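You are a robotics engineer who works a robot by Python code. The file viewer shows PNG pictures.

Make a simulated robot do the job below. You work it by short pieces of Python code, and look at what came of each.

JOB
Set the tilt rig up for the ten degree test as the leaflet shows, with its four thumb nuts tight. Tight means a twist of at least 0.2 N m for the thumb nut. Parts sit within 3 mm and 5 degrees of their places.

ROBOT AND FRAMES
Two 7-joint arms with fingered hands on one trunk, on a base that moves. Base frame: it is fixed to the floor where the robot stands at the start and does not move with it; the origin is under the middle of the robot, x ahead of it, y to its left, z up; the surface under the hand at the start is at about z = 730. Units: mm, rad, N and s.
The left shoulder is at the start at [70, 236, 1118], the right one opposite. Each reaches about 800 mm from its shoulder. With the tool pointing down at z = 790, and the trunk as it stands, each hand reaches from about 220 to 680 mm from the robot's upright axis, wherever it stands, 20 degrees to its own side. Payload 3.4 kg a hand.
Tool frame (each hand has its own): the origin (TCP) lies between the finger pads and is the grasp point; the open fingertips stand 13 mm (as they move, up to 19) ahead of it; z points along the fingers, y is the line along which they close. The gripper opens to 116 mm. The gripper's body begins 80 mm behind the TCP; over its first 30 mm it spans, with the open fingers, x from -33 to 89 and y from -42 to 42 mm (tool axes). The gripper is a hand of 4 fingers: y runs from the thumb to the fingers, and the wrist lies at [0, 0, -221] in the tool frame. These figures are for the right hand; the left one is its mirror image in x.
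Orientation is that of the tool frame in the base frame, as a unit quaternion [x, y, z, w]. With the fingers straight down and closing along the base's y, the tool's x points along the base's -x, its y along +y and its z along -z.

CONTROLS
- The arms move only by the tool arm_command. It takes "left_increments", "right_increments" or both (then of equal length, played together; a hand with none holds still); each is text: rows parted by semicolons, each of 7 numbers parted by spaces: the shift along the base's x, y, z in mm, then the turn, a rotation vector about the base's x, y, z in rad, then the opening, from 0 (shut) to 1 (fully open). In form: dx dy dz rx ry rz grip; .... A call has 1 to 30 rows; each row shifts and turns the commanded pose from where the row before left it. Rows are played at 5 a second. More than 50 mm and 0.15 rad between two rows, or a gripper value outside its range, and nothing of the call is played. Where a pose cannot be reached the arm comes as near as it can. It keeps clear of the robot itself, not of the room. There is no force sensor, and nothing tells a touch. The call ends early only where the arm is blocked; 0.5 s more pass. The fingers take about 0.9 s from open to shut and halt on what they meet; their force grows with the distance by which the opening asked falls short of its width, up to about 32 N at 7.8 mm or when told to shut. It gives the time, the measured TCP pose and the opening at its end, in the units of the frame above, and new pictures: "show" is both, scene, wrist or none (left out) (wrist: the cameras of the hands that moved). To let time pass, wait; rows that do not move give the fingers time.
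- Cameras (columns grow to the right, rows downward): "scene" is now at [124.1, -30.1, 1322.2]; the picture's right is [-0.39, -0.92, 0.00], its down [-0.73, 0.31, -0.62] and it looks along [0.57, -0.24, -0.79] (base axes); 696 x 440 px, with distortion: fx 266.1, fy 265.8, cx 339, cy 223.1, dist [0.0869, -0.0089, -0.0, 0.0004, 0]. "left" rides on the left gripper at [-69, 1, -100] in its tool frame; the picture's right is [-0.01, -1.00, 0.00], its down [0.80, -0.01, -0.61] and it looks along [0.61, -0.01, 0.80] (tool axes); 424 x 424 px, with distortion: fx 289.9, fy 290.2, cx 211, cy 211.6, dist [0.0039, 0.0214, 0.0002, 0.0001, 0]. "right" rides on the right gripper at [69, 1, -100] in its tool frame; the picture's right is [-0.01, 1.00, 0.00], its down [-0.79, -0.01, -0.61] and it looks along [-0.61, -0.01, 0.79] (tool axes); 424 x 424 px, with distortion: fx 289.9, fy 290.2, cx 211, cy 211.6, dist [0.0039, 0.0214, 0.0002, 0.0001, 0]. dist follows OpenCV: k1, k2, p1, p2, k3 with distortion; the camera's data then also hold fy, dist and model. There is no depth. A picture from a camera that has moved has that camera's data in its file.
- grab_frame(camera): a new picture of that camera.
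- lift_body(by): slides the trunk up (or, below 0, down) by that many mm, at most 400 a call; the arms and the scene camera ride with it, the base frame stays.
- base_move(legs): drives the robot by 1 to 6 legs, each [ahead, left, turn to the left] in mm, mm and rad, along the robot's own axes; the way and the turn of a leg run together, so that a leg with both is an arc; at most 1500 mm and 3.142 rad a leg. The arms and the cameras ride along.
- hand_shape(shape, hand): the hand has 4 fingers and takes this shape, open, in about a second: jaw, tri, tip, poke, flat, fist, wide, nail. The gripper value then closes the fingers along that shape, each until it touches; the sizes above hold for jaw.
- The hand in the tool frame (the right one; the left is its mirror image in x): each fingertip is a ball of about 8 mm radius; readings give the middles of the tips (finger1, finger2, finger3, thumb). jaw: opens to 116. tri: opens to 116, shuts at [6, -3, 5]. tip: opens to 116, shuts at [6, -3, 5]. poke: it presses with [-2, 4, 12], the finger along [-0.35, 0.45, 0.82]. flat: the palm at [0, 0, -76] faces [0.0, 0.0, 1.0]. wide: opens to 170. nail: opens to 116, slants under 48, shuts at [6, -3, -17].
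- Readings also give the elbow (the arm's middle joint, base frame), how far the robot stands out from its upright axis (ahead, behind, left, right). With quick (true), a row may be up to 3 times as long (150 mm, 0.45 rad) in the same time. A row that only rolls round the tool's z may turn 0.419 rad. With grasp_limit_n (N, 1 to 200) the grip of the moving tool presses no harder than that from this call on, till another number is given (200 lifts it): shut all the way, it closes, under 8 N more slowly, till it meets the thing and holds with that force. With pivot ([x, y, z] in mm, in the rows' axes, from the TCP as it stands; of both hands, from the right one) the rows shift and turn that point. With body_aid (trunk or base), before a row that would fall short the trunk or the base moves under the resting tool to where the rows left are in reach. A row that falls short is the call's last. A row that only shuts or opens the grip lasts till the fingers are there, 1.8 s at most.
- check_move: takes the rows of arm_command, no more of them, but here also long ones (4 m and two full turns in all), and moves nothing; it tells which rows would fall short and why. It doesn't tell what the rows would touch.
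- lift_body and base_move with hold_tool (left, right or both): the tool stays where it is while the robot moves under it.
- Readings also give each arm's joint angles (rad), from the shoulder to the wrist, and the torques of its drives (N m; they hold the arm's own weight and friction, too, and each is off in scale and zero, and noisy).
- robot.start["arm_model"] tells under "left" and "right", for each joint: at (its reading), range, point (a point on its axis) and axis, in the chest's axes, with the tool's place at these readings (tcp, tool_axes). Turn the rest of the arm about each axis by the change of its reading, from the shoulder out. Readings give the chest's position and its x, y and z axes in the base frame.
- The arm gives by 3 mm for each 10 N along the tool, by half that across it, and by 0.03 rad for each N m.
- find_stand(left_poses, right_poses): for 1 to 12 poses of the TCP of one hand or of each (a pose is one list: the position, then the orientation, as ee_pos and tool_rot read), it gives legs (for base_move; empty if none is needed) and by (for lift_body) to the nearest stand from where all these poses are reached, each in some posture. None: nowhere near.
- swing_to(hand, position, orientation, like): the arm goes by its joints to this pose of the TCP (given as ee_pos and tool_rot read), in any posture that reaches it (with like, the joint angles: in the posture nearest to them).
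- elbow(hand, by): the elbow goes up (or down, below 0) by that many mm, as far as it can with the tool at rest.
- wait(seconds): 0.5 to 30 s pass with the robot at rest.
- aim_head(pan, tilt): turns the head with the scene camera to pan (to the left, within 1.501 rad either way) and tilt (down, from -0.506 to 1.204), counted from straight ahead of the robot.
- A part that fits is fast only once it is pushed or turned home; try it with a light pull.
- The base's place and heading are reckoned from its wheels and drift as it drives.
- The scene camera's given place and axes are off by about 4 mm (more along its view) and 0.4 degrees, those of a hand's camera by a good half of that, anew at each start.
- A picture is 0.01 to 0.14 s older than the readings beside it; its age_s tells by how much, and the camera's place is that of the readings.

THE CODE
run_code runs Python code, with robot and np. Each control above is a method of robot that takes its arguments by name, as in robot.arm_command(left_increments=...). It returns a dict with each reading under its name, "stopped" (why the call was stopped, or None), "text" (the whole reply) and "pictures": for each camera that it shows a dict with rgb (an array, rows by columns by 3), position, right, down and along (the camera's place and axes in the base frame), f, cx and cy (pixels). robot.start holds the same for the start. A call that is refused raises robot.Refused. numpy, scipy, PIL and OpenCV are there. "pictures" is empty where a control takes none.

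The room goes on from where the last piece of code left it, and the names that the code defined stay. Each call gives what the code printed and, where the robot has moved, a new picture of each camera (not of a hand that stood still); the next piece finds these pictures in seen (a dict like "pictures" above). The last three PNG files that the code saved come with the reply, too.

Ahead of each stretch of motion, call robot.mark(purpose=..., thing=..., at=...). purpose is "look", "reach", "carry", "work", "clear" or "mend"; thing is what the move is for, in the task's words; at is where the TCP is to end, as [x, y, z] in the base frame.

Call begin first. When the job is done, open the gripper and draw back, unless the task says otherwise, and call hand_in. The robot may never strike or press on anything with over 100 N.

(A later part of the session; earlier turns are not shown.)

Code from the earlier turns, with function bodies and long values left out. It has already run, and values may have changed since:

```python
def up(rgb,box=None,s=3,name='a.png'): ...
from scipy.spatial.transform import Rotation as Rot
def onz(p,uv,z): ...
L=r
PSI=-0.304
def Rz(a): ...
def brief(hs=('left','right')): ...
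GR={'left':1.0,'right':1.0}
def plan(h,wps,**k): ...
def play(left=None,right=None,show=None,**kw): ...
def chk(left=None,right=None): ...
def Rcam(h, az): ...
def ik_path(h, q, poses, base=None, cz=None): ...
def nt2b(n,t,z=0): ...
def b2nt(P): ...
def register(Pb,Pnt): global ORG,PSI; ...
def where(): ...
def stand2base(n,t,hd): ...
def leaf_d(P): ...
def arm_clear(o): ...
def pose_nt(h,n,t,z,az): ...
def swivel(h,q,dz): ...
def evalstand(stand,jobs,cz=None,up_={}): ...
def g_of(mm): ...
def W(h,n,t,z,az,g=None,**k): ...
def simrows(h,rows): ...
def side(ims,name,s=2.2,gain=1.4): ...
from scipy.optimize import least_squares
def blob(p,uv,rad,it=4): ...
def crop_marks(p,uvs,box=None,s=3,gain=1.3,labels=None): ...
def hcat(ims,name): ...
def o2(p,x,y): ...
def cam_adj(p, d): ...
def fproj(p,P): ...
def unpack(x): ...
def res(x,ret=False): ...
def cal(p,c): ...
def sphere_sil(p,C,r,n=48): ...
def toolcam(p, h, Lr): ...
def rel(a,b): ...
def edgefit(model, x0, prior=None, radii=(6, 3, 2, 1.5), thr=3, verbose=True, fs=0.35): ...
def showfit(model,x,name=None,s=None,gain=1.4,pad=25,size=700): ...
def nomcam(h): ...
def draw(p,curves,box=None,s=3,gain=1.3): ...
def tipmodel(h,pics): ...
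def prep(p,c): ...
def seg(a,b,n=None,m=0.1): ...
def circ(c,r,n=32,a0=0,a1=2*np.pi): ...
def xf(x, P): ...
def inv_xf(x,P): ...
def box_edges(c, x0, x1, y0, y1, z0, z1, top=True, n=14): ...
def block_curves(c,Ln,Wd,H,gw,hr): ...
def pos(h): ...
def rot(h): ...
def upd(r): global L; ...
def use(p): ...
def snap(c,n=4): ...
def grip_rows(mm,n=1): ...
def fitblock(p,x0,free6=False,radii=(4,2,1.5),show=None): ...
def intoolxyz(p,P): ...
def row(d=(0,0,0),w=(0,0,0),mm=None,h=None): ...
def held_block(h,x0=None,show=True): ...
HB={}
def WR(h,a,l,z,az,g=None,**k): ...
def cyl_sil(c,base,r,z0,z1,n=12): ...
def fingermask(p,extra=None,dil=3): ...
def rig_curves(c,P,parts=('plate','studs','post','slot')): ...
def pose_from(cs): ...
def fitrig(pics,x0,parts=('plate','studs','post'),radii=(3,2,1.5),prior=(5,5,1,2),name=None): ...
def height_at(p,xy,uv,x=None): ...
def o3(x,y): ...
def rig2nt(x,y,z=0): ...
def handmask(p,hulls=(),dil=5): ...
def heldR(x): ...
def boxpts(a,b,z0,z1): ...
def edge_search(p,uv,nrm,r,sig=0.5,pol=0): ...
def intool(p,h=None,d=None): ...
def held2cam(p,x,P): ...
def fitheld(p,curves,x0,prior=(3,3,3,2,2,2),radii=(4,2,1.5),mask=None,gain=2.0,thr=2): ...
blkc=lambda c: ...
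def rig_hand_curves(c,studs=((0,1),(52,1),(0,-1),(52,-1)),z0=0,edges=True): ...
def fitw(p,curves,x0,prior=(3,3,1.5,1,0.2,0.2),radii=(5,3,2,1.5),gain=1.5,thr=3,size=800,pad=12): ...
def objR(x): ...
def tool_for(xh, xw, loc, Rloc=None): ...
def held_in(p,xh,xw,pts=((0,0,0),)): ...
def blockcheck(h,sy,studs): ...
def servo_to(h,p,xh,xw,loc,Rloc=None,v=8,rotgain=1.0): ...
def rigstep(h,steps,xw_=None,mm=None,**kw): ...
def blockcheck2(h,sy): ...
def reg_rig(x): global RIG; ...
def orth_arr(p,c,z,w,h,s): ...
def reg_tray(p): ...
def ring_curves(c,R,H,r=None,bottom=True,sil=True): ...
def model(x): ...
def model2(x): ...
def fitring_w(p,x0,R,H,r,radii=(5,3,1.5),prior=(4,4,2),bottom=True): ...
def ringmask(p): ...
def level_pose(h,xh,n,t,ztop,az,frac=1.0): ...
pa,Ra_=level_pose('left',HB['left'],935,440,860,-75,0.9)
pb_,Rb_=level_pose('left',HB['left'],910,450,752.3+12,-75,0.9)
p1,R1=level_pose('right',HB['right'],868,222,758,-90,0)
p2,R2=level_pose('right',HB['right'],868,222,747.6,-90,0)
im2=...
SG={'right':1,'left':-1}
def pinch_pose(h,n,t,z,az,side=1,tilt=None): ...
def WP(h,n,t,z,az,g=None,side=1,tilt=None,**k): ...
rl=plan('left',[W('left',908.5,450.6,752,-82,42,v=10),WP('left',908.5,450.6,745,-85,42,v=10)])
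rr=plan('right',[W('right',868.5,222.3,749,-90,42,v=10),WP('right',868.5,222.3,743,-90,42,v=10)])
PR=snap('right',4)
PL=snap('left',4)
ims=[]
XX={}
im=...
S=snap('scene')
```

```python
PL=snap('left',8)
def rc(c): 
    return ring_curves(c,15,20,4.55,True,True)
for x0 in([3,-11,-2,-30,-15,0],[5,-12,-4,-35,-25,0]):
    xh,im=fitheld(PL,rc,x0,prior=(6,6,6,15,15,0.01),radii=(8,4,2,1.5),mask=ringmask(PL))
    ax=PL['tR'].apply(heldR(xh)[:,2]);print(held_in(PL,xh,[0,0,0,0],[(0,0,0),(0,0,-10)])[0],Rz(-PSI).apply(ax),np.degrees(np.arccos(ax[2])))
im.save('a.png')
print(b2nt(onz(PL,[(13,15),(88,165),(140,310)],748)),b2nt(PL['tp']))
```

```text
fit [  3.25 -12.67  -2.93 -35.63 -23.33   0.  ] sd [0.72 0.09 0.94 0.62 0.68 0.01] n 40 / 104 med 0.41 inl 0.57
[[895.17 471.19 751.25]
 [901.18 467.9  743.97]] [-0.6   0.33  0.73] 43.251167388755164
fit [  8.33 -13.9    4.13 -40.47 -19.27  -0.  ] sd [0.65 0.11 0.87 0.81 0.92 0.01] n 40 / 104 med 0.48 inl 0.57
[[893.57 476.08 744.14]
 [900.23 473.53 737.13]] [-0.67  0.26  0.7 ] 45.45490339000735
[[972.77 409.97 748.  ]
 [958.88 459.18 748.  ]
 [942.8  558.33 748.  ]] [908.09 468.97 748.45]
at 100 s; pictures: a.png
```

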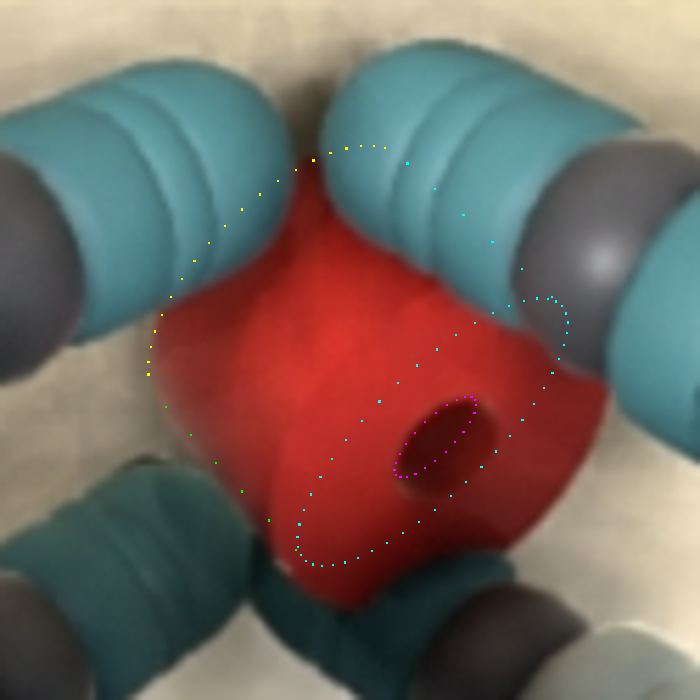

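```python
PR=snap('right',4);PR['mask']=fingermask(PR,dil=2)
x0=b2nt(onz(PR,[(234.5,190)],747.3)[0]);xb,im=fitring_w(PR,x0,15,15,4.55);print('blue in tool',intoolxyz(PR,nt2b(*xb)))
use(PR)
rr=plan('right',[WP('right',xb[0],xb[1],xb[2]-5.5,-90,42,v=8)])
r=play(left=[row(mm=58)]*max(4,len(rr)),right=rr);brief();print(L['left_fingertips'],L['right_fingertips'])
PR=snap('right',4);PL=snap('left',4);side([PL,PR],'a.png',2)
```

```text
fit [856.51 232.91 747.16] sd [0.04 0.12 0.2 ] n 91 / 104 med 0.08 inl 0.98
blue in tool [ 7.42 10.82  0.8 ]
t 101.7 stopped None base [1073.0, 337.9, -1.919] chest z 1175.8 head [0.0, 1.1]
  left [953.8 127.9 749.7] z [ 0.01 -0.01 -1.  ] y [ 0.96 -0.27  0.01] gap 38.1 tri q [1.087, 0.113, -1.904, 1.892, -2.164, 1.403, 0.428] tau [5.65, -1.59, 3.19, 3.67, 0.25, 0.06, 0.23] elb [1197.5, -39.0, 1039.1]
  right [830.9 -58.8 747.5] z [-0.  0. -1.] y [-0.94  0.35  0.  ] gap 41.7 tri q [1.358, 0.457, -1.944, 1.546, -1.778, 1.107, -0.387] tau [13.23, 0.62, 5.78, 0.62, -0.11, 0.08, 0.0] elb [654.1, 145.3, 1112.3]
[[-18.7, 19.9, 0.7], [19.5, 17.7, 1.7], [18.7, -20.1, 1.8], [-18.8, -25.9, 3.2]] [[19.0, 29.2, 5.7], [-19.3, 28.9, 5.8], [-18.8, -28.8, 4.8], [19.7, -28.8, 5.1]]
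at 102 s; pictures: scene, right, left, a.png
```

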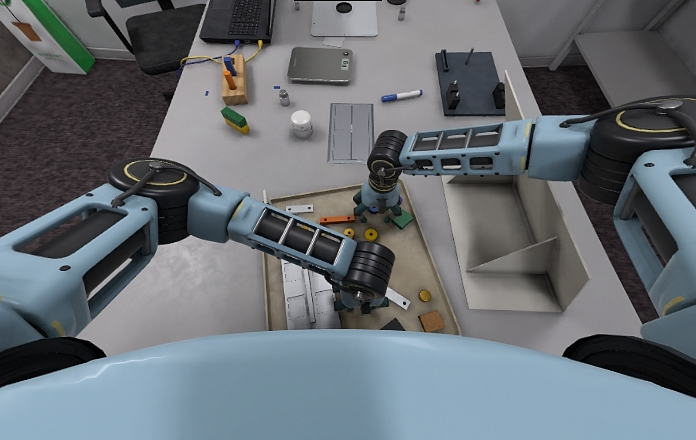

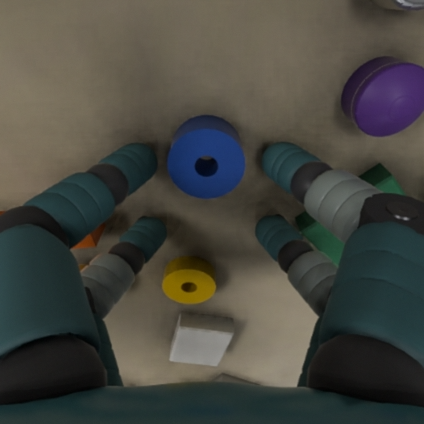

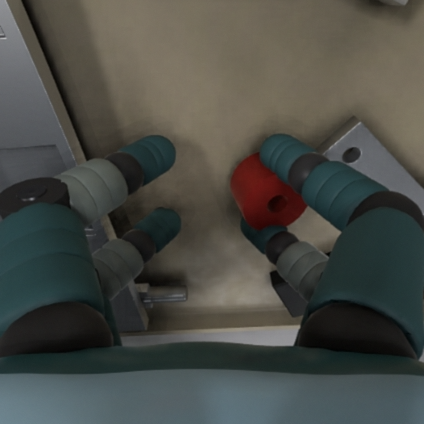

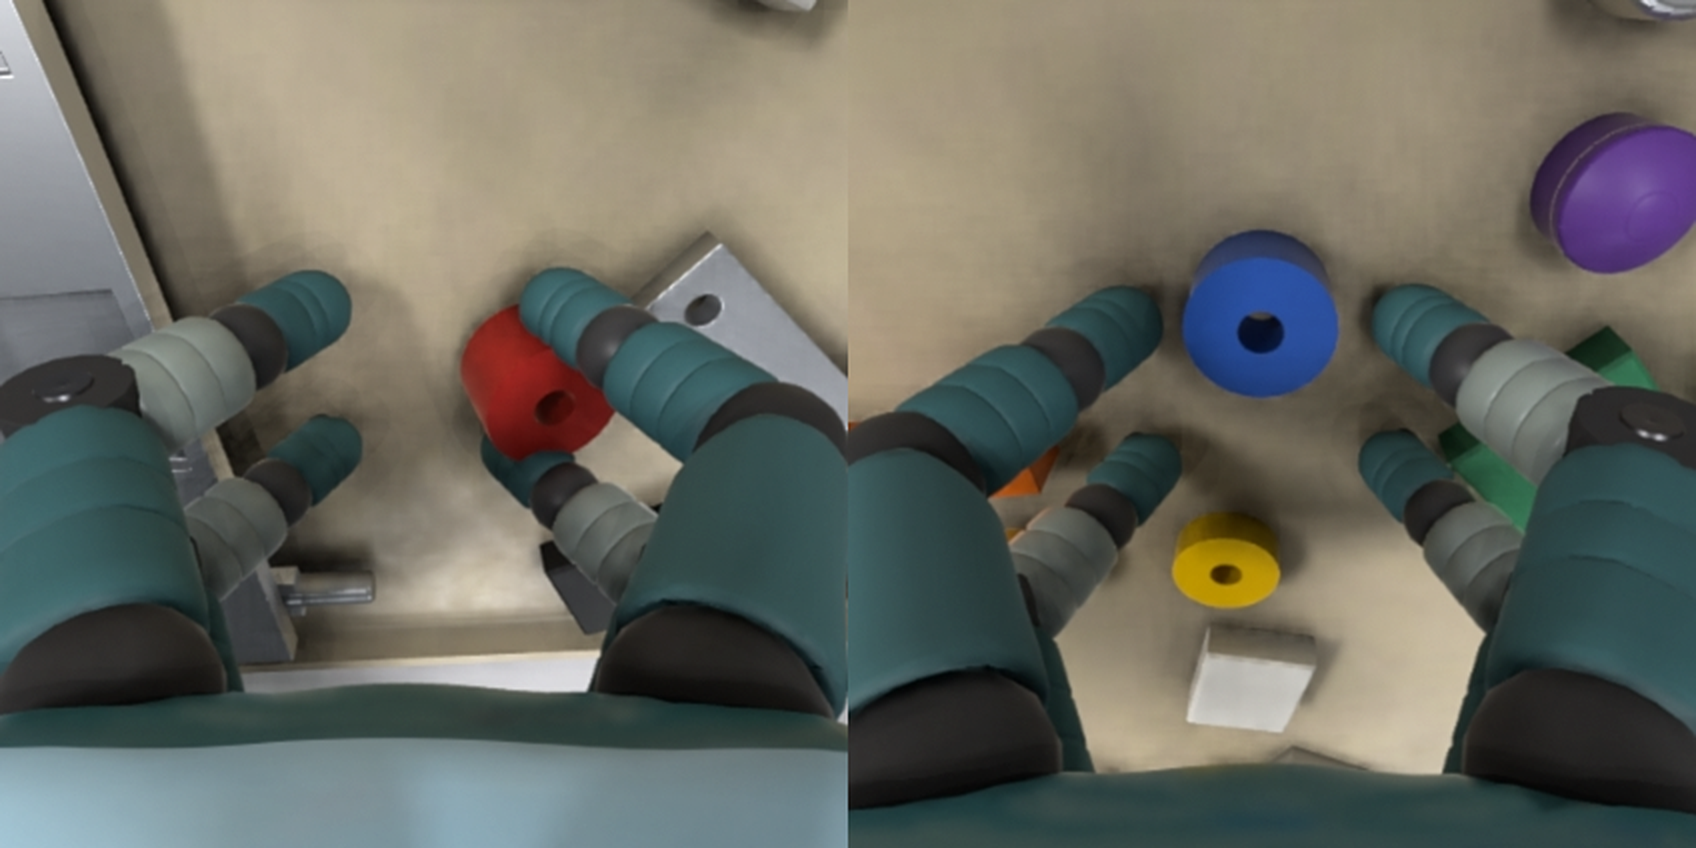

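```python
PL=snap('left',12)
up(np.clip(PL['rgb']*1.6,0,255).astype(np.uint8),(210,115,330,255),8,'b.png')
best=[]
for x0 in([-1,-26,-2,-20,-10,0],[1,-28,0,-30,-10,0],[-3,-25,-5,-15,-20,0],[0,-27,-2,-25,0,0]):
    xh,im=fitheld(PL,rc,x0,prior=(6,6,6,15,15,0.01),radii=(5,3,2,1.5),mask=ringmask(PL),thr=4);best.append((xh,im))
    ax=PL['tR'].apply(heldR(xh)[:,2]);print(held_in(PL,xh,[0,0,0,0],[(0,0,0),(0,0,-10)])[0].round(1).tolist(),Rz(-PSI).apply(ax),np.degrees(np.arccos(ax[2])).round(1))
hcat([b[1].resize((420,420)) for b in best],'a.png');print(L['left_fingertips'])
```

```text
fit [ -2.9  -25.45  -0.99 -26.6    5.13  -0.  ] sd [2.83 0.58 3.62 2.16 3.81 0.01] n 17 / 104 med 0.27 inl 0.65
[[882.4, 464.1, 749.1], [886.9, 465.2, 740.2]] [-0.45 -0.12  0.89] 27.4
fit [  4.35 -29.54   2.47 -25.04 -21.1    0.  ] sd [0.5  0.16 0.72 1.04 1.05 0.01] n 37 / 104 med 0.31 inl 0.68
[[877.8, 470.9, 745.6], [882.3, 467.7, 737.2]] [-0.45  0.32  0.83] 33.4
fit [ -3.27 -25.91  -1.03 -10.96  -8.24  -0.  ] sd [0.7  0.19 0.83 1.2  1.86 0.01] n 19 / 104 med 0.3 inl 0.84
[[882.0, 463.7, 749.2], [884.1, 462.3, 739.5]] [-0.21  0.13  0.97] 14.4
fit [  3.4  -26.62   4.47 -35.67  18.76  -0.  ] sd [2.2  0.83 3.67 2.82 2.39 0.01] n 15 / 104 med 0.74 inl 0.47
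[[880.8, 470.2, 743.6], [886.3, 473.6, 736.0]] [-0.55 -0.34  0.76] 40.4
[[-18.7, 19.9, 0.7], [19.5, 17.7, 1.7], [18.7, -20.1, 1.8], [-18.8, -25.9, 3.2]]
at 102 s; pictures: b.png, a.png
```

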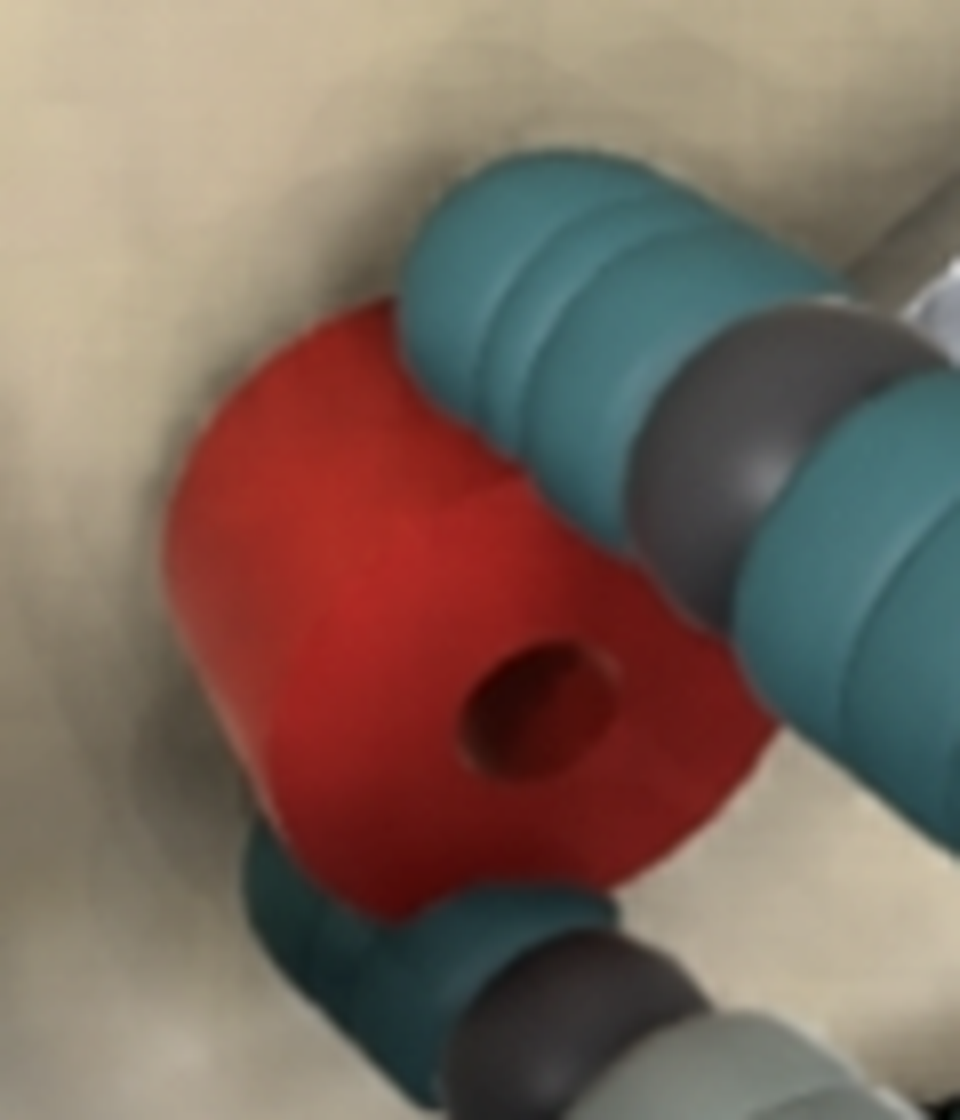

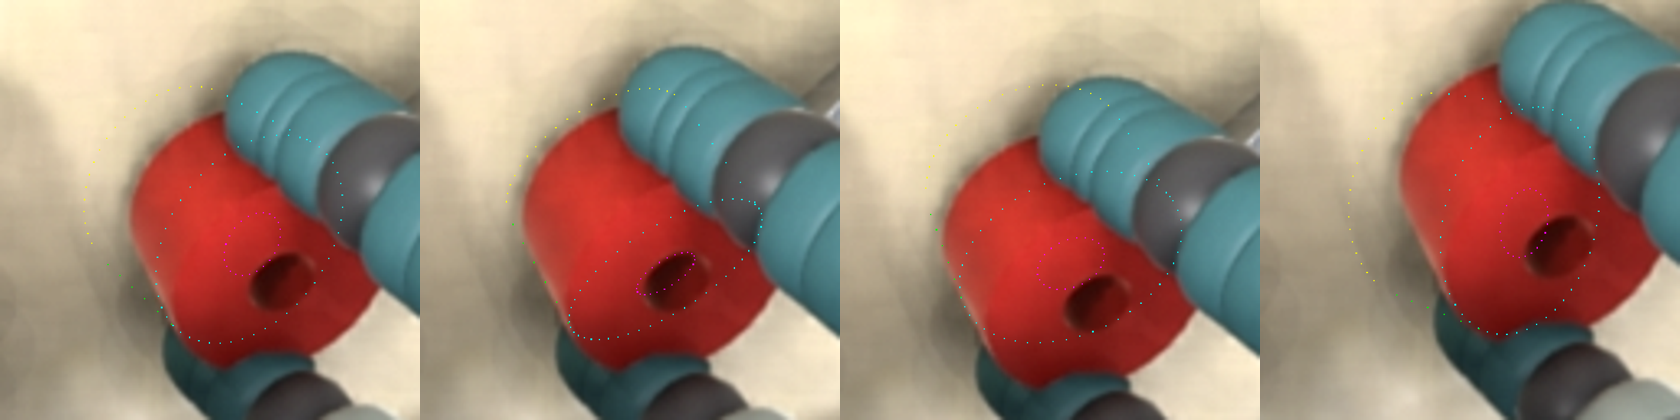

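```python
def ptfit(q,groups,x0,sig=(8,8,8,30,30)):
    def f(x):
        xx=np.r_[x,0];R=heldR(xx);e=[]
        for C,pts in groups:
            uv=fproj(q,C@R.T+xx[:3]);e.append(np.linalg.norm(uv[None]-np.array(pts)[:,None],axis=2).min(1))
        return np.r_[np.concatenate(e),(x-x0)/sig*0.3]
    s=least_squares(f,x0,loss='soft_l1',diff_step=1e-3);print(s.x.round(1),np.abs(s.fun[:-5]).mean().round(2));return np.r_[s.x,0]
cp=lambda pts:np.array(pts)/8+[209.5,114.5]
groups=[(circ([0,0,0],4.55,400),cp([(460,730),(520,780),(600,740),(618,685),(570,642),(495,670)])),(circ([0,0,0],15,900),cp([(390,920),(610,888),(700,830),(778,730),(262,760),(310,600),(420,505),(525,470)])),(circ([0,0,-20],15,900),cp([(165,545),(215,405),(300,335),(385,298)]))]
xh=ptfit(intool(PL),groups,np.array([0,-28,-6,-20,0.]))
xh,im=fitheld(PL,rc,xh,prior=(2,2,2,5,5,0.01),radii=(1.5,1.5),mask=ringmask(PL),thr=4);im.save('a.png')
R=heldR(xh);print('tips in spacer frame',((np.array(L['left_fingertips'])[2:]-xh[:3])@R).round(1))
print('lowest',(PL['tR'].apply(circ([0,0,-20],15)@R.T+xh[:3])+PL['tp'])[:,2].min(),'centre',held_in(PL,xh,[0,0,0,0],[(0,0,-10)])[0])
```

```text
[ -0.7 -28.6  -6.3 -11.8   1.1] 0.45
fit [ -0.67 -28.76  -6.49 -12.84   0.31  -0.  ] sd [0.22 0.1  0.3  0.47 0.55 0.01] n 55 / 104 med 0.09 inl 0.84
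tips in spacer frame [[ 19.3  -6.6 -10.1]
 [-18.2  -0.6 -10. ]]
lowest 731.6692709873508 centre [[881.2  466.21 744.84]]
at 102 s; pictures: a.png
```

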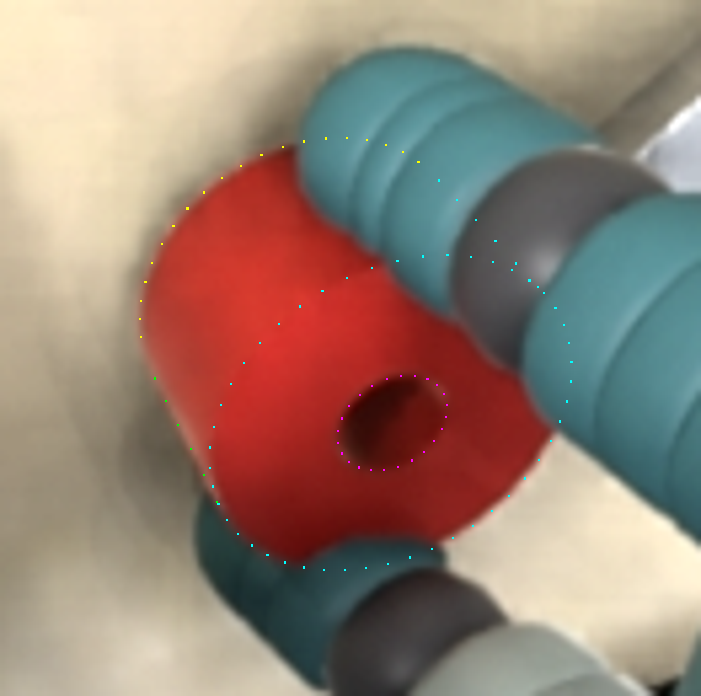

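```python
xh_red=xh
PR=snap('right',4);PR['mask']=fingermask(PR,dil=2)
xb,im=fitring_w(PR,xb,15,15,4.55);d=intoolxyz(PR,nt2b(*xb));print('blue in tool',d)
robot.mark(purpose="reach",thing="the blue spacer",at=list(pos('right')))
r=play(right=[row(rot('right').apply([d[0]-19,d[1],0]),mm=36),row(mm=21),row(mm=21),row(mm=21)]);brief(['right']);print(L['right_fingertips'])
r=play(right=[row((0,0,dz),mm=21) for dz in(4,7)]);brief();print(L['right_fingertips'],L['left_fingertips'])
PR=snap('right',8)
HB['right'],im=fitheld(PR,lambda c:ring_curves(c,15,15,4.55),[19,0,-1,0,0,0],prior=(4,4,4,10,10,0.01),radii=(6,3,2,1.5),mask=ringmask(PR));im.save('a.png')
```

```text
fit [856.7  233.03 747.32] sd [0.03 0.08 0.17] n 104 / 104 med 0.08 inl 0.97
blue in tool [19.   -0.78 -0.4 ]
t 103.5 stopped None base [1073.0, 337.9, -1.919] chest z 1175.8 head [0.0, 1.1]
  right [832.2 -59.1 746.7] z [-0.  0. -1.] y [-0.94  0.35  0.  ] gap 21.9 tri q [1.358, 0.456, -1.944, 1.546, -1.778, 1.108, -0.386] tau [12.97, 0.42, 5.79, 0.72, -0.02, -0.01, -0.01] elb [654.1, 145.3, 1112.3]
[[18.7, 19.1, 4.0], [-19.3, 9.0, 0.8], [-18.0, -8.0, 0.8], [19.4, -20.2, 4.3]]
t 104.3 stopped None base [1073.0, 337.9, -1.919] chest z 1175.8 head [0.0, 1.1]
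  left [953.9 127.8 749.6] z [ 0.01 -0.01 -1.  ] y [ 0.96 -0.27  0.01] gap 55.0 tri q [1.087, 0.113, -1.904, 1.892, -2.164, 1.403, 0.428] tau [5.6, -2.03, 3.24, 3.45, 0.26, 0.01, 0.23] elb [1197.5, -39.0, 1039.1]
  right [833.  -58.4 758.4] z [-0. -0. -1.] y [-0.94  0.35  0.  ] gap 22.6 tri q [1.377, 0.468, -1.934, 1.576, -1.77, 1.127, -0.377] tau [13.36, 0.68, 6.04, 0.8, 0.06, 0.07, -0.04] elb [653.8, 148.1, 1118.1]
[[18.7, 19.6, 5.2], [-18.8, 12.7, 2.9], [-18.6, -13.6, 2.3], [19.4, -20.2, 4.3]] [[-19.2, 35.5, 4.1], [18.3, 34.9, 4.6], [19.2, -33.9, 4.0], [-18.8, -35.6, 3.7]]
fit [21.11  0.37  0.    1.08 -0.26  0.  ] sd [0.09 0.05 0.2  0.38 0.27 0.01] n 86 / 104 med 0.08 inl 0.97
at 104 s; pictures: scene, right, left, a.png
```

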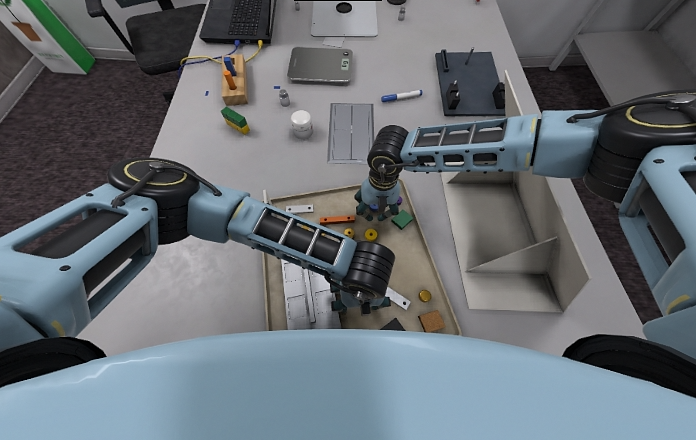

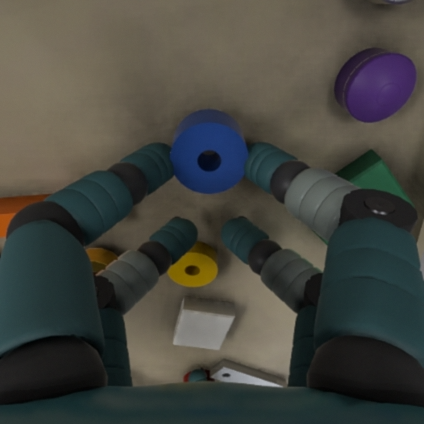

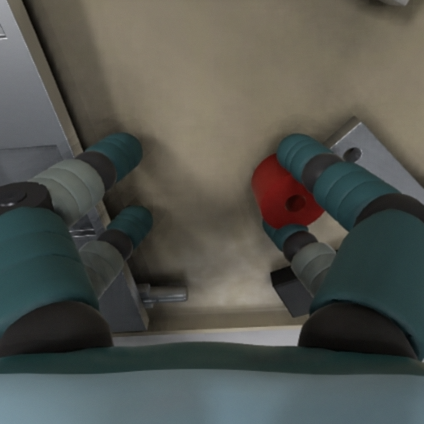

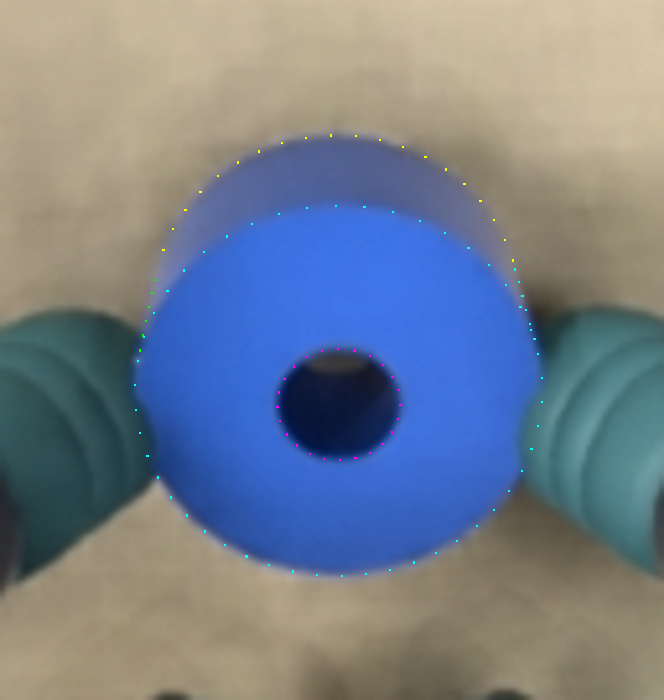

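```python
def heldring(h,R,H,r,show=None,radii=(4,2,1.5)):
    p=snap(h,6);HB[h],im=fitheld(p,lambda c:ring_curves(c,R,H,r),HB[h],prior=(4,4,4,10,10,0.01),radii=radii,mask=ringmask(p));return p,im
r=upd(robot.wait(seconds=2));print(L['right_finger_gap'],L['right_fingertips'],L['left_finger_gap'],L['left_fingertips'])
PR,im=heldring('right',15,15,4.55)
PL=snap('left',8);up(np.clip(PL['rgb']*1.6,0,255).astype(np.uint8),(230,110,370,260),7,'b.png')
HB['left']=xh_red+[0,-8,1.5,0,0,0];PL,im2=heldring('left',15,20,4.55,radii=(3,2,1.5));hcat([im,im2],'a.png')
```

```text
22.6 [[18.7, 19.6, 5.2], [-18.8, 12.7, 2.9], [-18.6, -13.6, 2.3], [19.4, -20.2, 4.3]] 55.0 [[-19.2, 35.5, 4.1], [18.3, 34.9, 4.6], [19.2, -33.9, 4.0], [-18.8, -35.6, 3.7]]
fit [21.1   0.37  0.02  1.11 -0.25 -0.  ] sd [0.09 0.05 0.2  0.39 0.27 0.01] n 86 / 104 med 0.09 inl 0.98
fit [ -0.27 -36.8   -5.3   -5.13   0.41  -0.  ] sd [0.26 0.11 0.34 0.44 0.57 0.01] n 57 / 104 med 0.14 inl 0.79
at 106 s; pictures: scene, b.png, a.png
```

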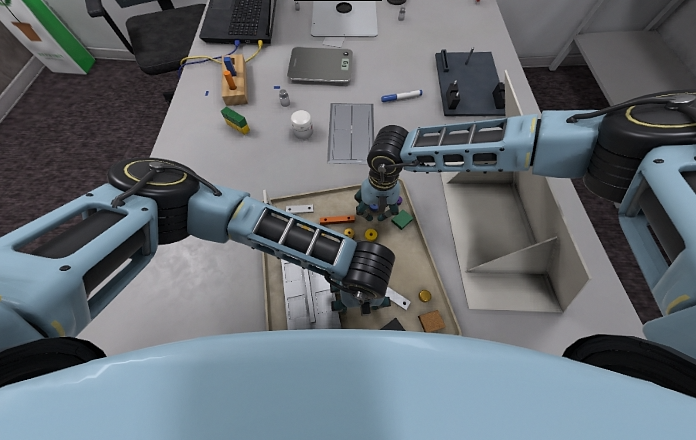

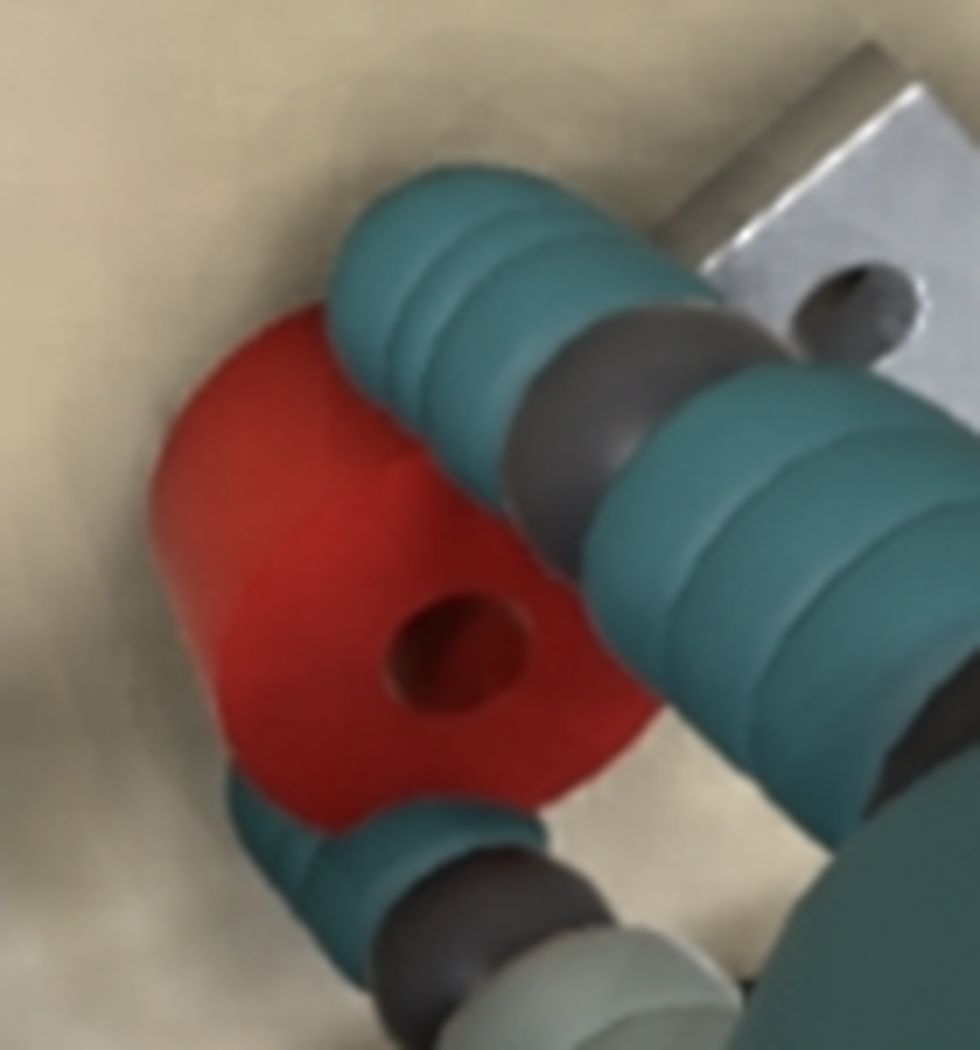

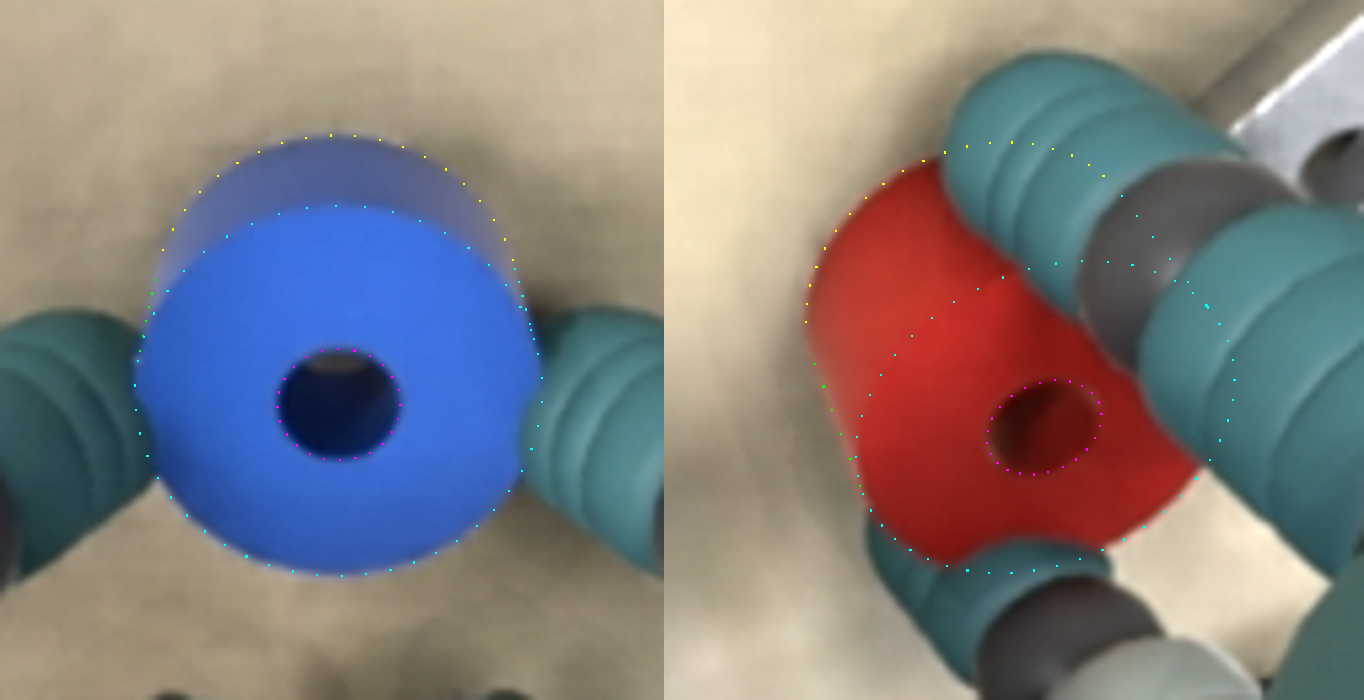

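```python
robot.mark(purpose="mend",thing="the red spacer",at=list(nt2b(790,370,749)))
use(PR);use(PL);pr_=b2nt(pos('right'));pl_=b2nt(pos('left'))
rr=plan('right',[W('right',pr_[0]-15,pr_[1],900,-90),W('right',790,290,1050,-100),WR('right',400,-200,1080,-20)])
azw=-79.8;yv=np.array([np.cos(np.radians(10.2)),np.sin(np.radians(10.2))])
c=np.array([730,366])+yv*(15+6+36.5)
rl=[row(h='left')]*3+plan('left',[W('left',pl_[0],pl_[1],772,-85,v=12),W('left',c[0],c[1],772,azw,v=30),W('left',c[0],c[1],751,azw,v=10)])
chk(rl,rr);o=simrows('left',rl);o=simrows('right',rr)
```

```text
left every row is in reach
left fingertips at the last pose, as now bent (base frame): [[840.0, 58.0, 746.0], [845.0, 96.0, 746.0], [778.0, 108.0, 747.0], [769.0, 70.0, 746.0]]
right every row is in reach
right fingertips at the last pose, as now bent (base frame): [[720.0, 28.0, 1074.0], [750.0, 53.0, 1076.0], [770.0, 35.0, 1076.0], [751.0, 2.0, 1075.0]]
left rows 14 err 0.0/0.000 clr 113 q [ 1.07 -0.29 -1.76  1.14 -2.    1.35  0.13] elb [1079.  417. 1050.]
right rows 10 err 0.0/0.000 clr 61 q [ 1.96  0.99 -1.61  2.03 -1.24  1.73 -0.15] elb [ 500.  474. 1243.]
at 106 s; pictures: scene
```

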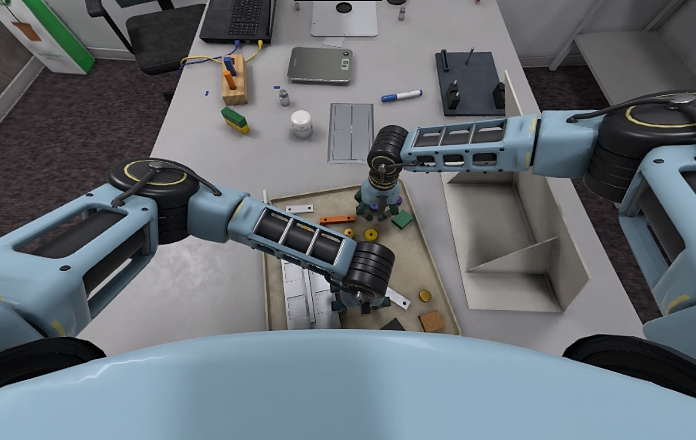

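```python
rr=plan('right',[W('right',pr_[0]-15,pr_[1],900,-90),W('right',790,280,1050,-100),WR('right',410,-270,1085,-20)])
rl=[row(h='left')]*6+plan('left',[W('left',pl_[0],pl_[1],772,-85,v=12),W('left',c[0],c[1],772,azw,v=30),W('left',c[0],c[1],751,azw,v=10)])
r=play(left=rl,right=rr);brief();print(L['left_fingertips'])
PR,im=heldring('right',15,15,4.55)
PL,im2=heldring('left',15,20,4.55,radii=(3,2,1.5));hcat([im,im2],'a.png')
print('spacer',held_in(PL,HB['left'],[0,0,0,0],[(0,0,0),(0,0,-20)])[0])
up(np.clip(PL['rgb']*1.4,0,255).astype(np.uint8),None,2.5,'b.png')
```

```text
t 111.1 stopped None base [1073.0, 337.9, -1.919] chest z 1174.6 head [0.0, 1.1]
  left [808.   82.8 751.4] z [-0.    0.01 -1.  ] y [ 0.98 -0.17 -0.01] gap 55.1 tri q [1.073, -0.295, -1.759, 1.15, -1.997, 1.349, 0.143] tau [6.61, -4.38, 3.05, 2.72, 0.27, 0.0, 0.24] elb [1099.7, 17.1, 1049.0]
  right [ 678.5   41.6 1081.8] z [ 0. -0. -1.] y [-0.77  0.64 -0.  ] gap 22.0 tri q [1.988, 1.169, -1.627, 1.995, -1.285, 1.798, -0.375] tau [9.09, -2.1, 6.02, -1.32, -0.03, 0.01, -0.01] elb [561.5, 314.9, 1227.4]
[[-19.2, 35.5, 4.1], [18.3, 34.9, 4.6], [19.2, -33.9, 4.0], [-18.8, -35.6, 3.7]]
fit [22.28 -0.25 -0.17 -0.57 -1.45 -0.  ] sd [0.1  0.05 0.22 0.45 0.3  0.01] n 78 / 104 med 0.1 inl 0.91
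fit [ -0.32 -36.87  -5.32  -5.16   0.42   0.  ] sd [0.24 0.12 0.35 0.39 0.49 0.01] n 61 / 104 med 0.1 inl 0.92
spacer [[751.03 369.47 754.95]
 [752.68 370.03 735.02]]
at 111 s; pictures: scene, right, left, a.png, b.png
```

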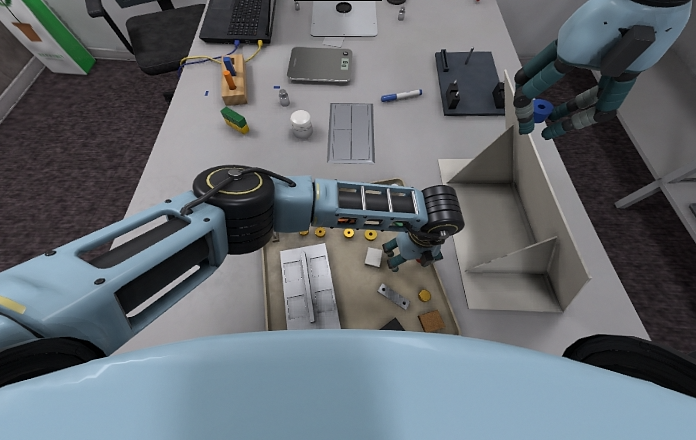

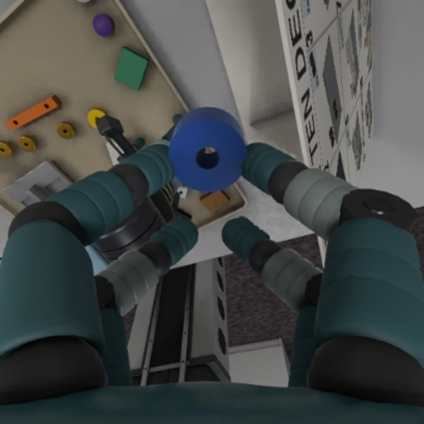

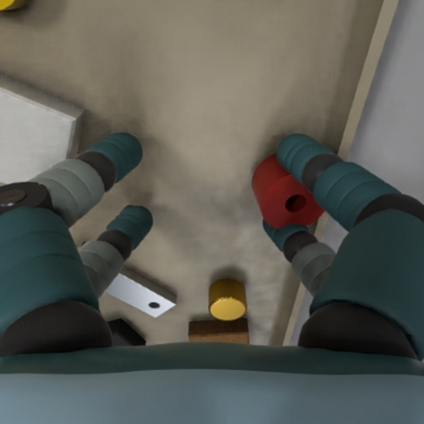

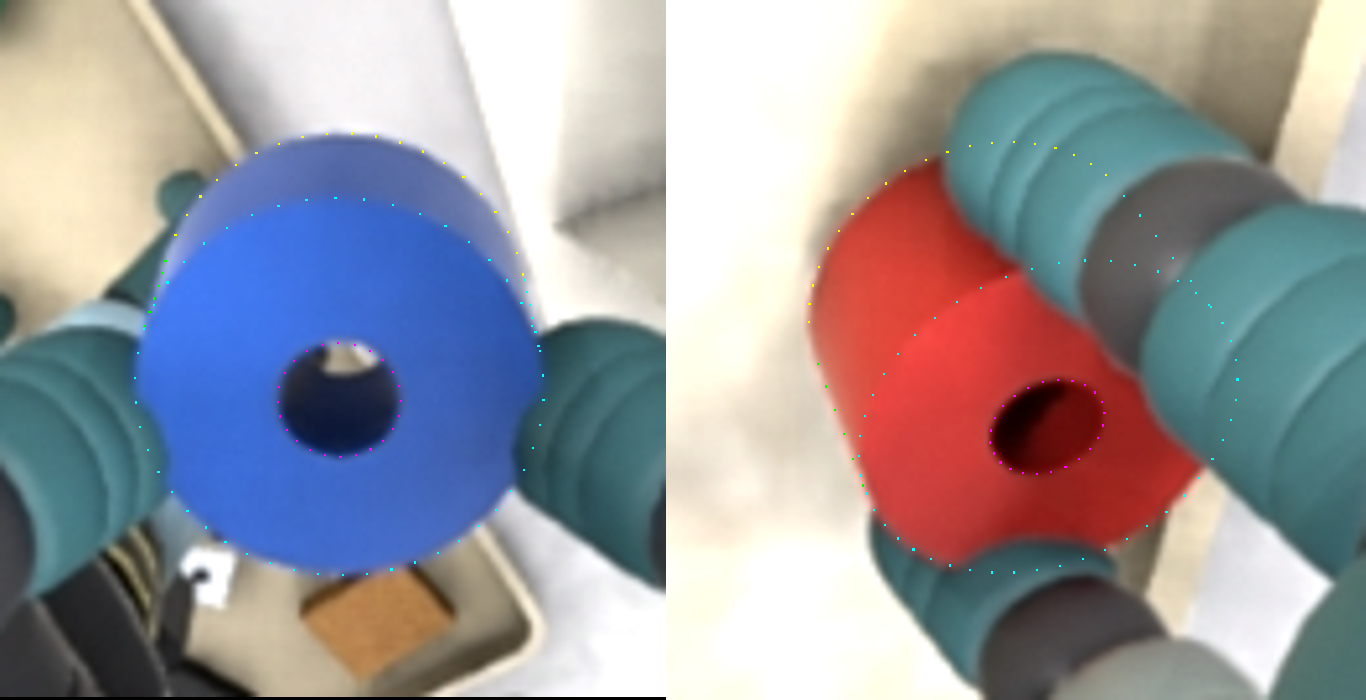

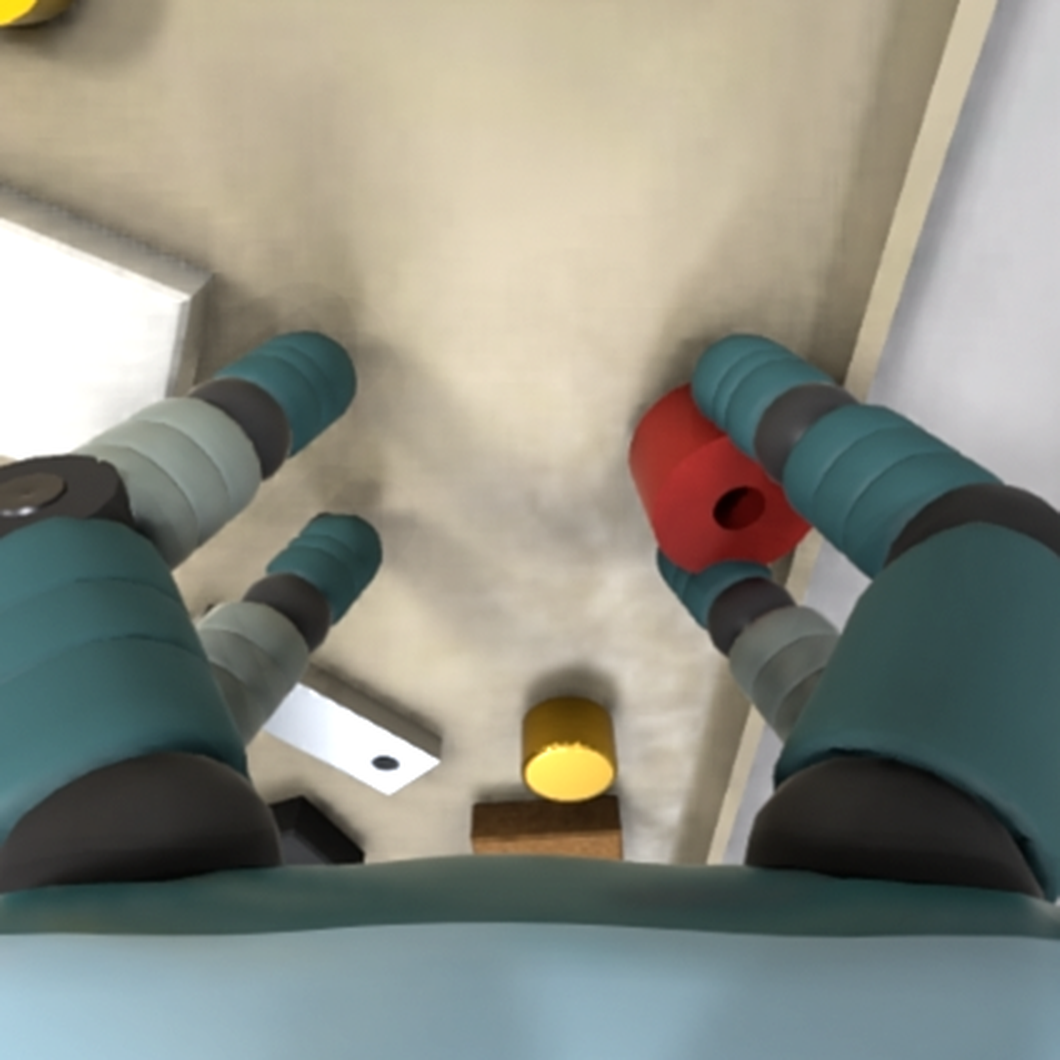

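```python
w=b2nt(onz(PL,[(383,5),(340,150),(313,240),(284,345)],744));w2=b2nt(onz(PL,[(366,5),(325,150),(281,270),(268,340)],732.3));print(w,w2)
use(PL);yb=rot('left').apply([0,1,0]);yb[2]=0
steps=[(0,-1.5),(-4,-0.7),(-4,0),(-3,0),(-3,0),(-2.5,0),(0,0)]
r=play(left=[row(yb*a+[0,0,b],h='left') for a,b in steps],right=[row(h='right')]*len(steps),grasp_limit_n=8);brief();print(L['left_fingertips'],L['right_fingertips'])
PR,im=heldring('right',15,15,4.55)
PL=snap('left',6);hcat([im,crop_marks(PL,[],(200,0,424,350),2.5)],'a.png')
```

```text
[[746.96 300.19 744.  ]
 [737.32 347.4  744.  ]
 [727.74 397.59 744.  ]
 [705.98 503.07 744.  ]] [[746.96 300.65 732.3 ]
 [737.39 353.18 732.3 ]
 [729.52 435.71 732.3 ]
 [711.44 518.97 732.3 ]]
t 112.7 stopped None base [1073.0, 337.9, -1.919] chest z 1174.6 head [0.0, 1.1]
  left [798.8  84.9 747.5] z [-0.    0.01 -1.  ] y [ 0.98 -0.17 -0.01] gap 53.1 tri q [1.063, -0.342, -1.759, 1.077, -1.993, 1.34, 0.12] tau [6.79, -5.54, 3.49, 3.33, 0.25, -0.61, 0.23] elb [1090.6, 25.5, 1046.0]
  right [ 678.7   41.6 1081.9] z [ 0. -0. -1.] y [-0.77  0.64 -0.  ] gap 21.8 tri q [1.988, 1.169, -1.627, 1.995, -1.285, 1.798, -0.375] tau [9.2, -1.48, 6.06, -1.32, -0.03, -0.03, -0.01] elb [562.5, 315.9, 1228.1]
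[[-19.2, 35.5, 4.1], [18.3, 34.9, 4.6], [19.2, -33.9, 4.0], [-17.8, -33.6, 3.7]] [[19.0, 19.7, 4.8], [-18.6, 15.8, 3.8], [-19.1, -15.9, 4.1], [17.4, -20.6, 4.7]]
fit [22.43  0.53  0.21  1.22 -1.35 -0.  ] sd [0.1  0.05 0.22 0.42 0.31 0.01] n 80 / 104 med 0.1 inl 0.9
at 113 s; pictures: scene, left, a.png
```

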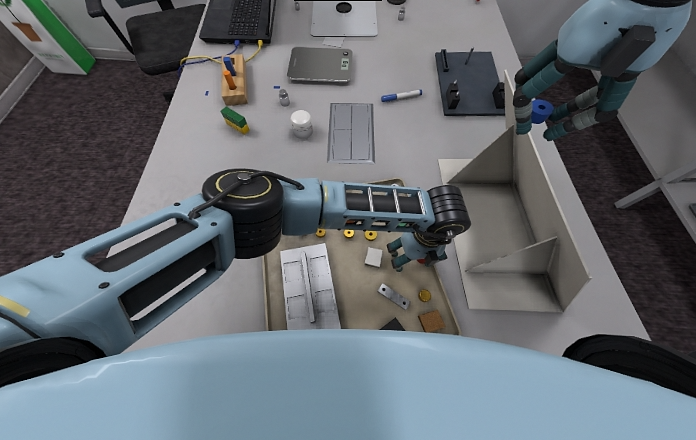

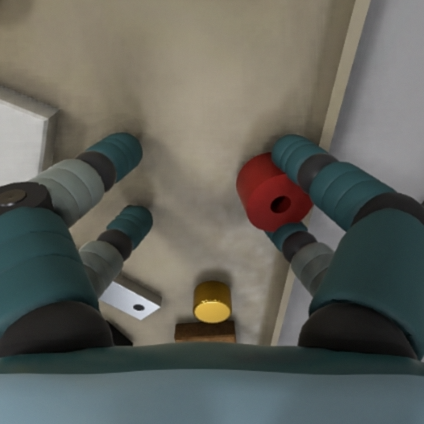

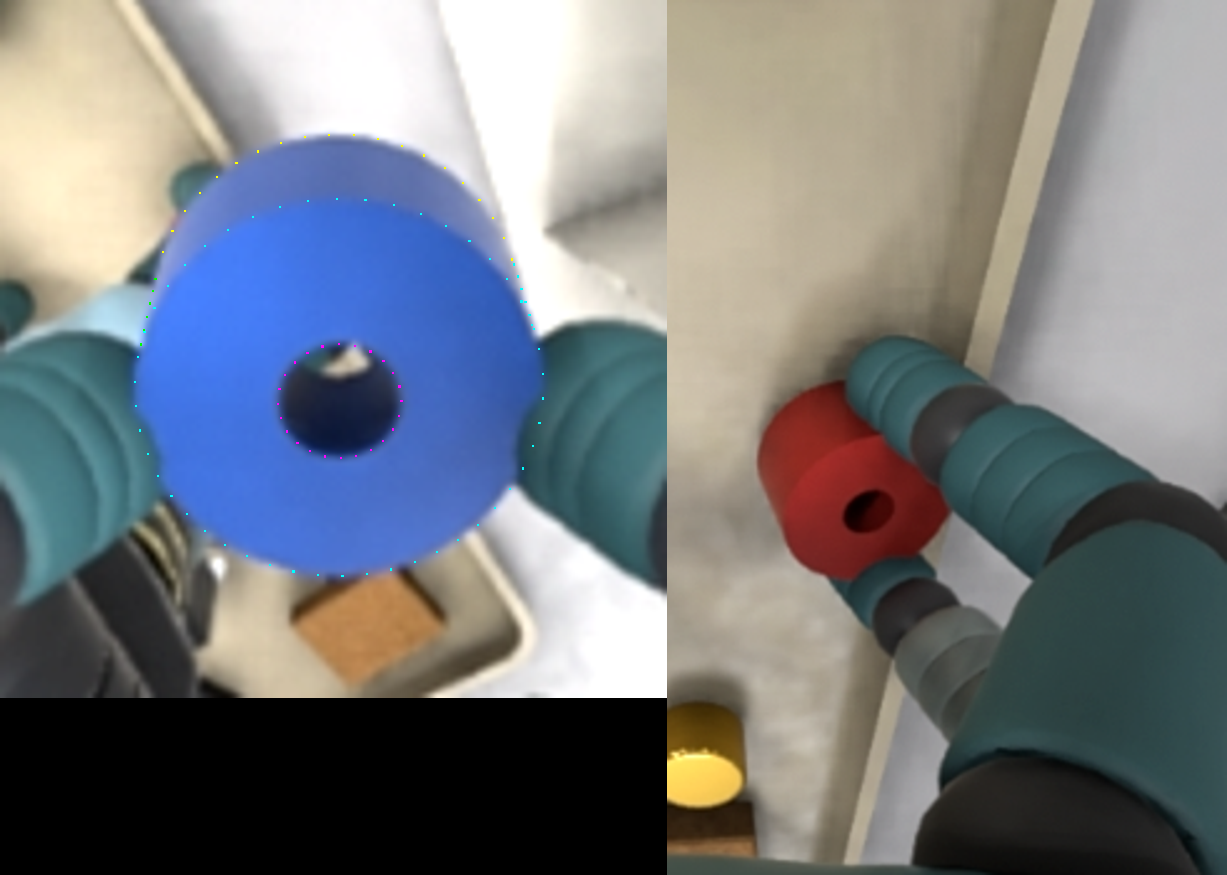

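```python
print(L['text'][:200],'...',L['text'][-400:])
HB['left']=HB['left']+[0,6.5,0,2,0,0];PL,im2=heldring('left',15,20,4.55,radii=(4,2,1.5));im2.save('a.png')
R=heldR(HB['left']);print('tips in spacer frame',((np.array(L['left_fingertips'])[2:]-HB['left'][:3])@R).round(1))
print('spacer',held_in(PL,HB['left'],[0,0,0,0],[(0,0,0),(0,0,-20)])[0],b2nt(PL['tp']))
print(b2nt(onz(PL,[(355,5),(321,150),(291,260),(274,345)],744)), b2nt(onz(PL,[(212,307)],748)))
```

```text
clock: 112.7
left_ee_pos: [798.8, 84.9, 747.5]
left_tool_rot: [0.765, 0.644, 0.001, -0.004]
left_finger_gap: 53.1
left_shape: tri
left_fingertips: [[-19.2, 35.5, 4.1], [18.3, 34.9, 4.6], [19.2, -33.9, ... urn about the tool's z of: [3.142, -0.698]
right joints allow a turn about the tool's z of: [3.316, -2.618]
trunk travel left (down, up): [-682.0, 258.0]
robot x, y, heading: [1073.0, 337.9, -1.919]
stands out: [503.0, 263.0, 302.0, 544.0]
chest position: [1074.6, 331.2, 1174.6]
chest axes: [[-0.3423, -0.9396, -0.0024], [0.9396, -0.3423, 0.0015], [-0.0022, -0.0017, 1.0]]
head pan, tilt: [0.0, 1.1]
fit [  0.3  -30.51  -5.6   -8.78   0.16   0.  ] sd [0.2  0.08 0.28 0.35 0.39 0.01] n 72 / 104 med 0.08 inl 0.97
tips in spacer frame [[ 18.9   4.8  -9. ]
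 [-18.1   4.5  -8.7]]
spacer [[746.39 369.83 753.95]
 [749.28 370.48 734.17]] [776.42 375.07 748.2 ]
[[745.15 300.23 744.  ]
 [734.88 346.95 744.  ]
 [723.56 411.39 744.  ]
 [703.52 500.1  744.  ]] [[758.84 456.48 748.  ]]
at 113 s; pictures: a.png
```

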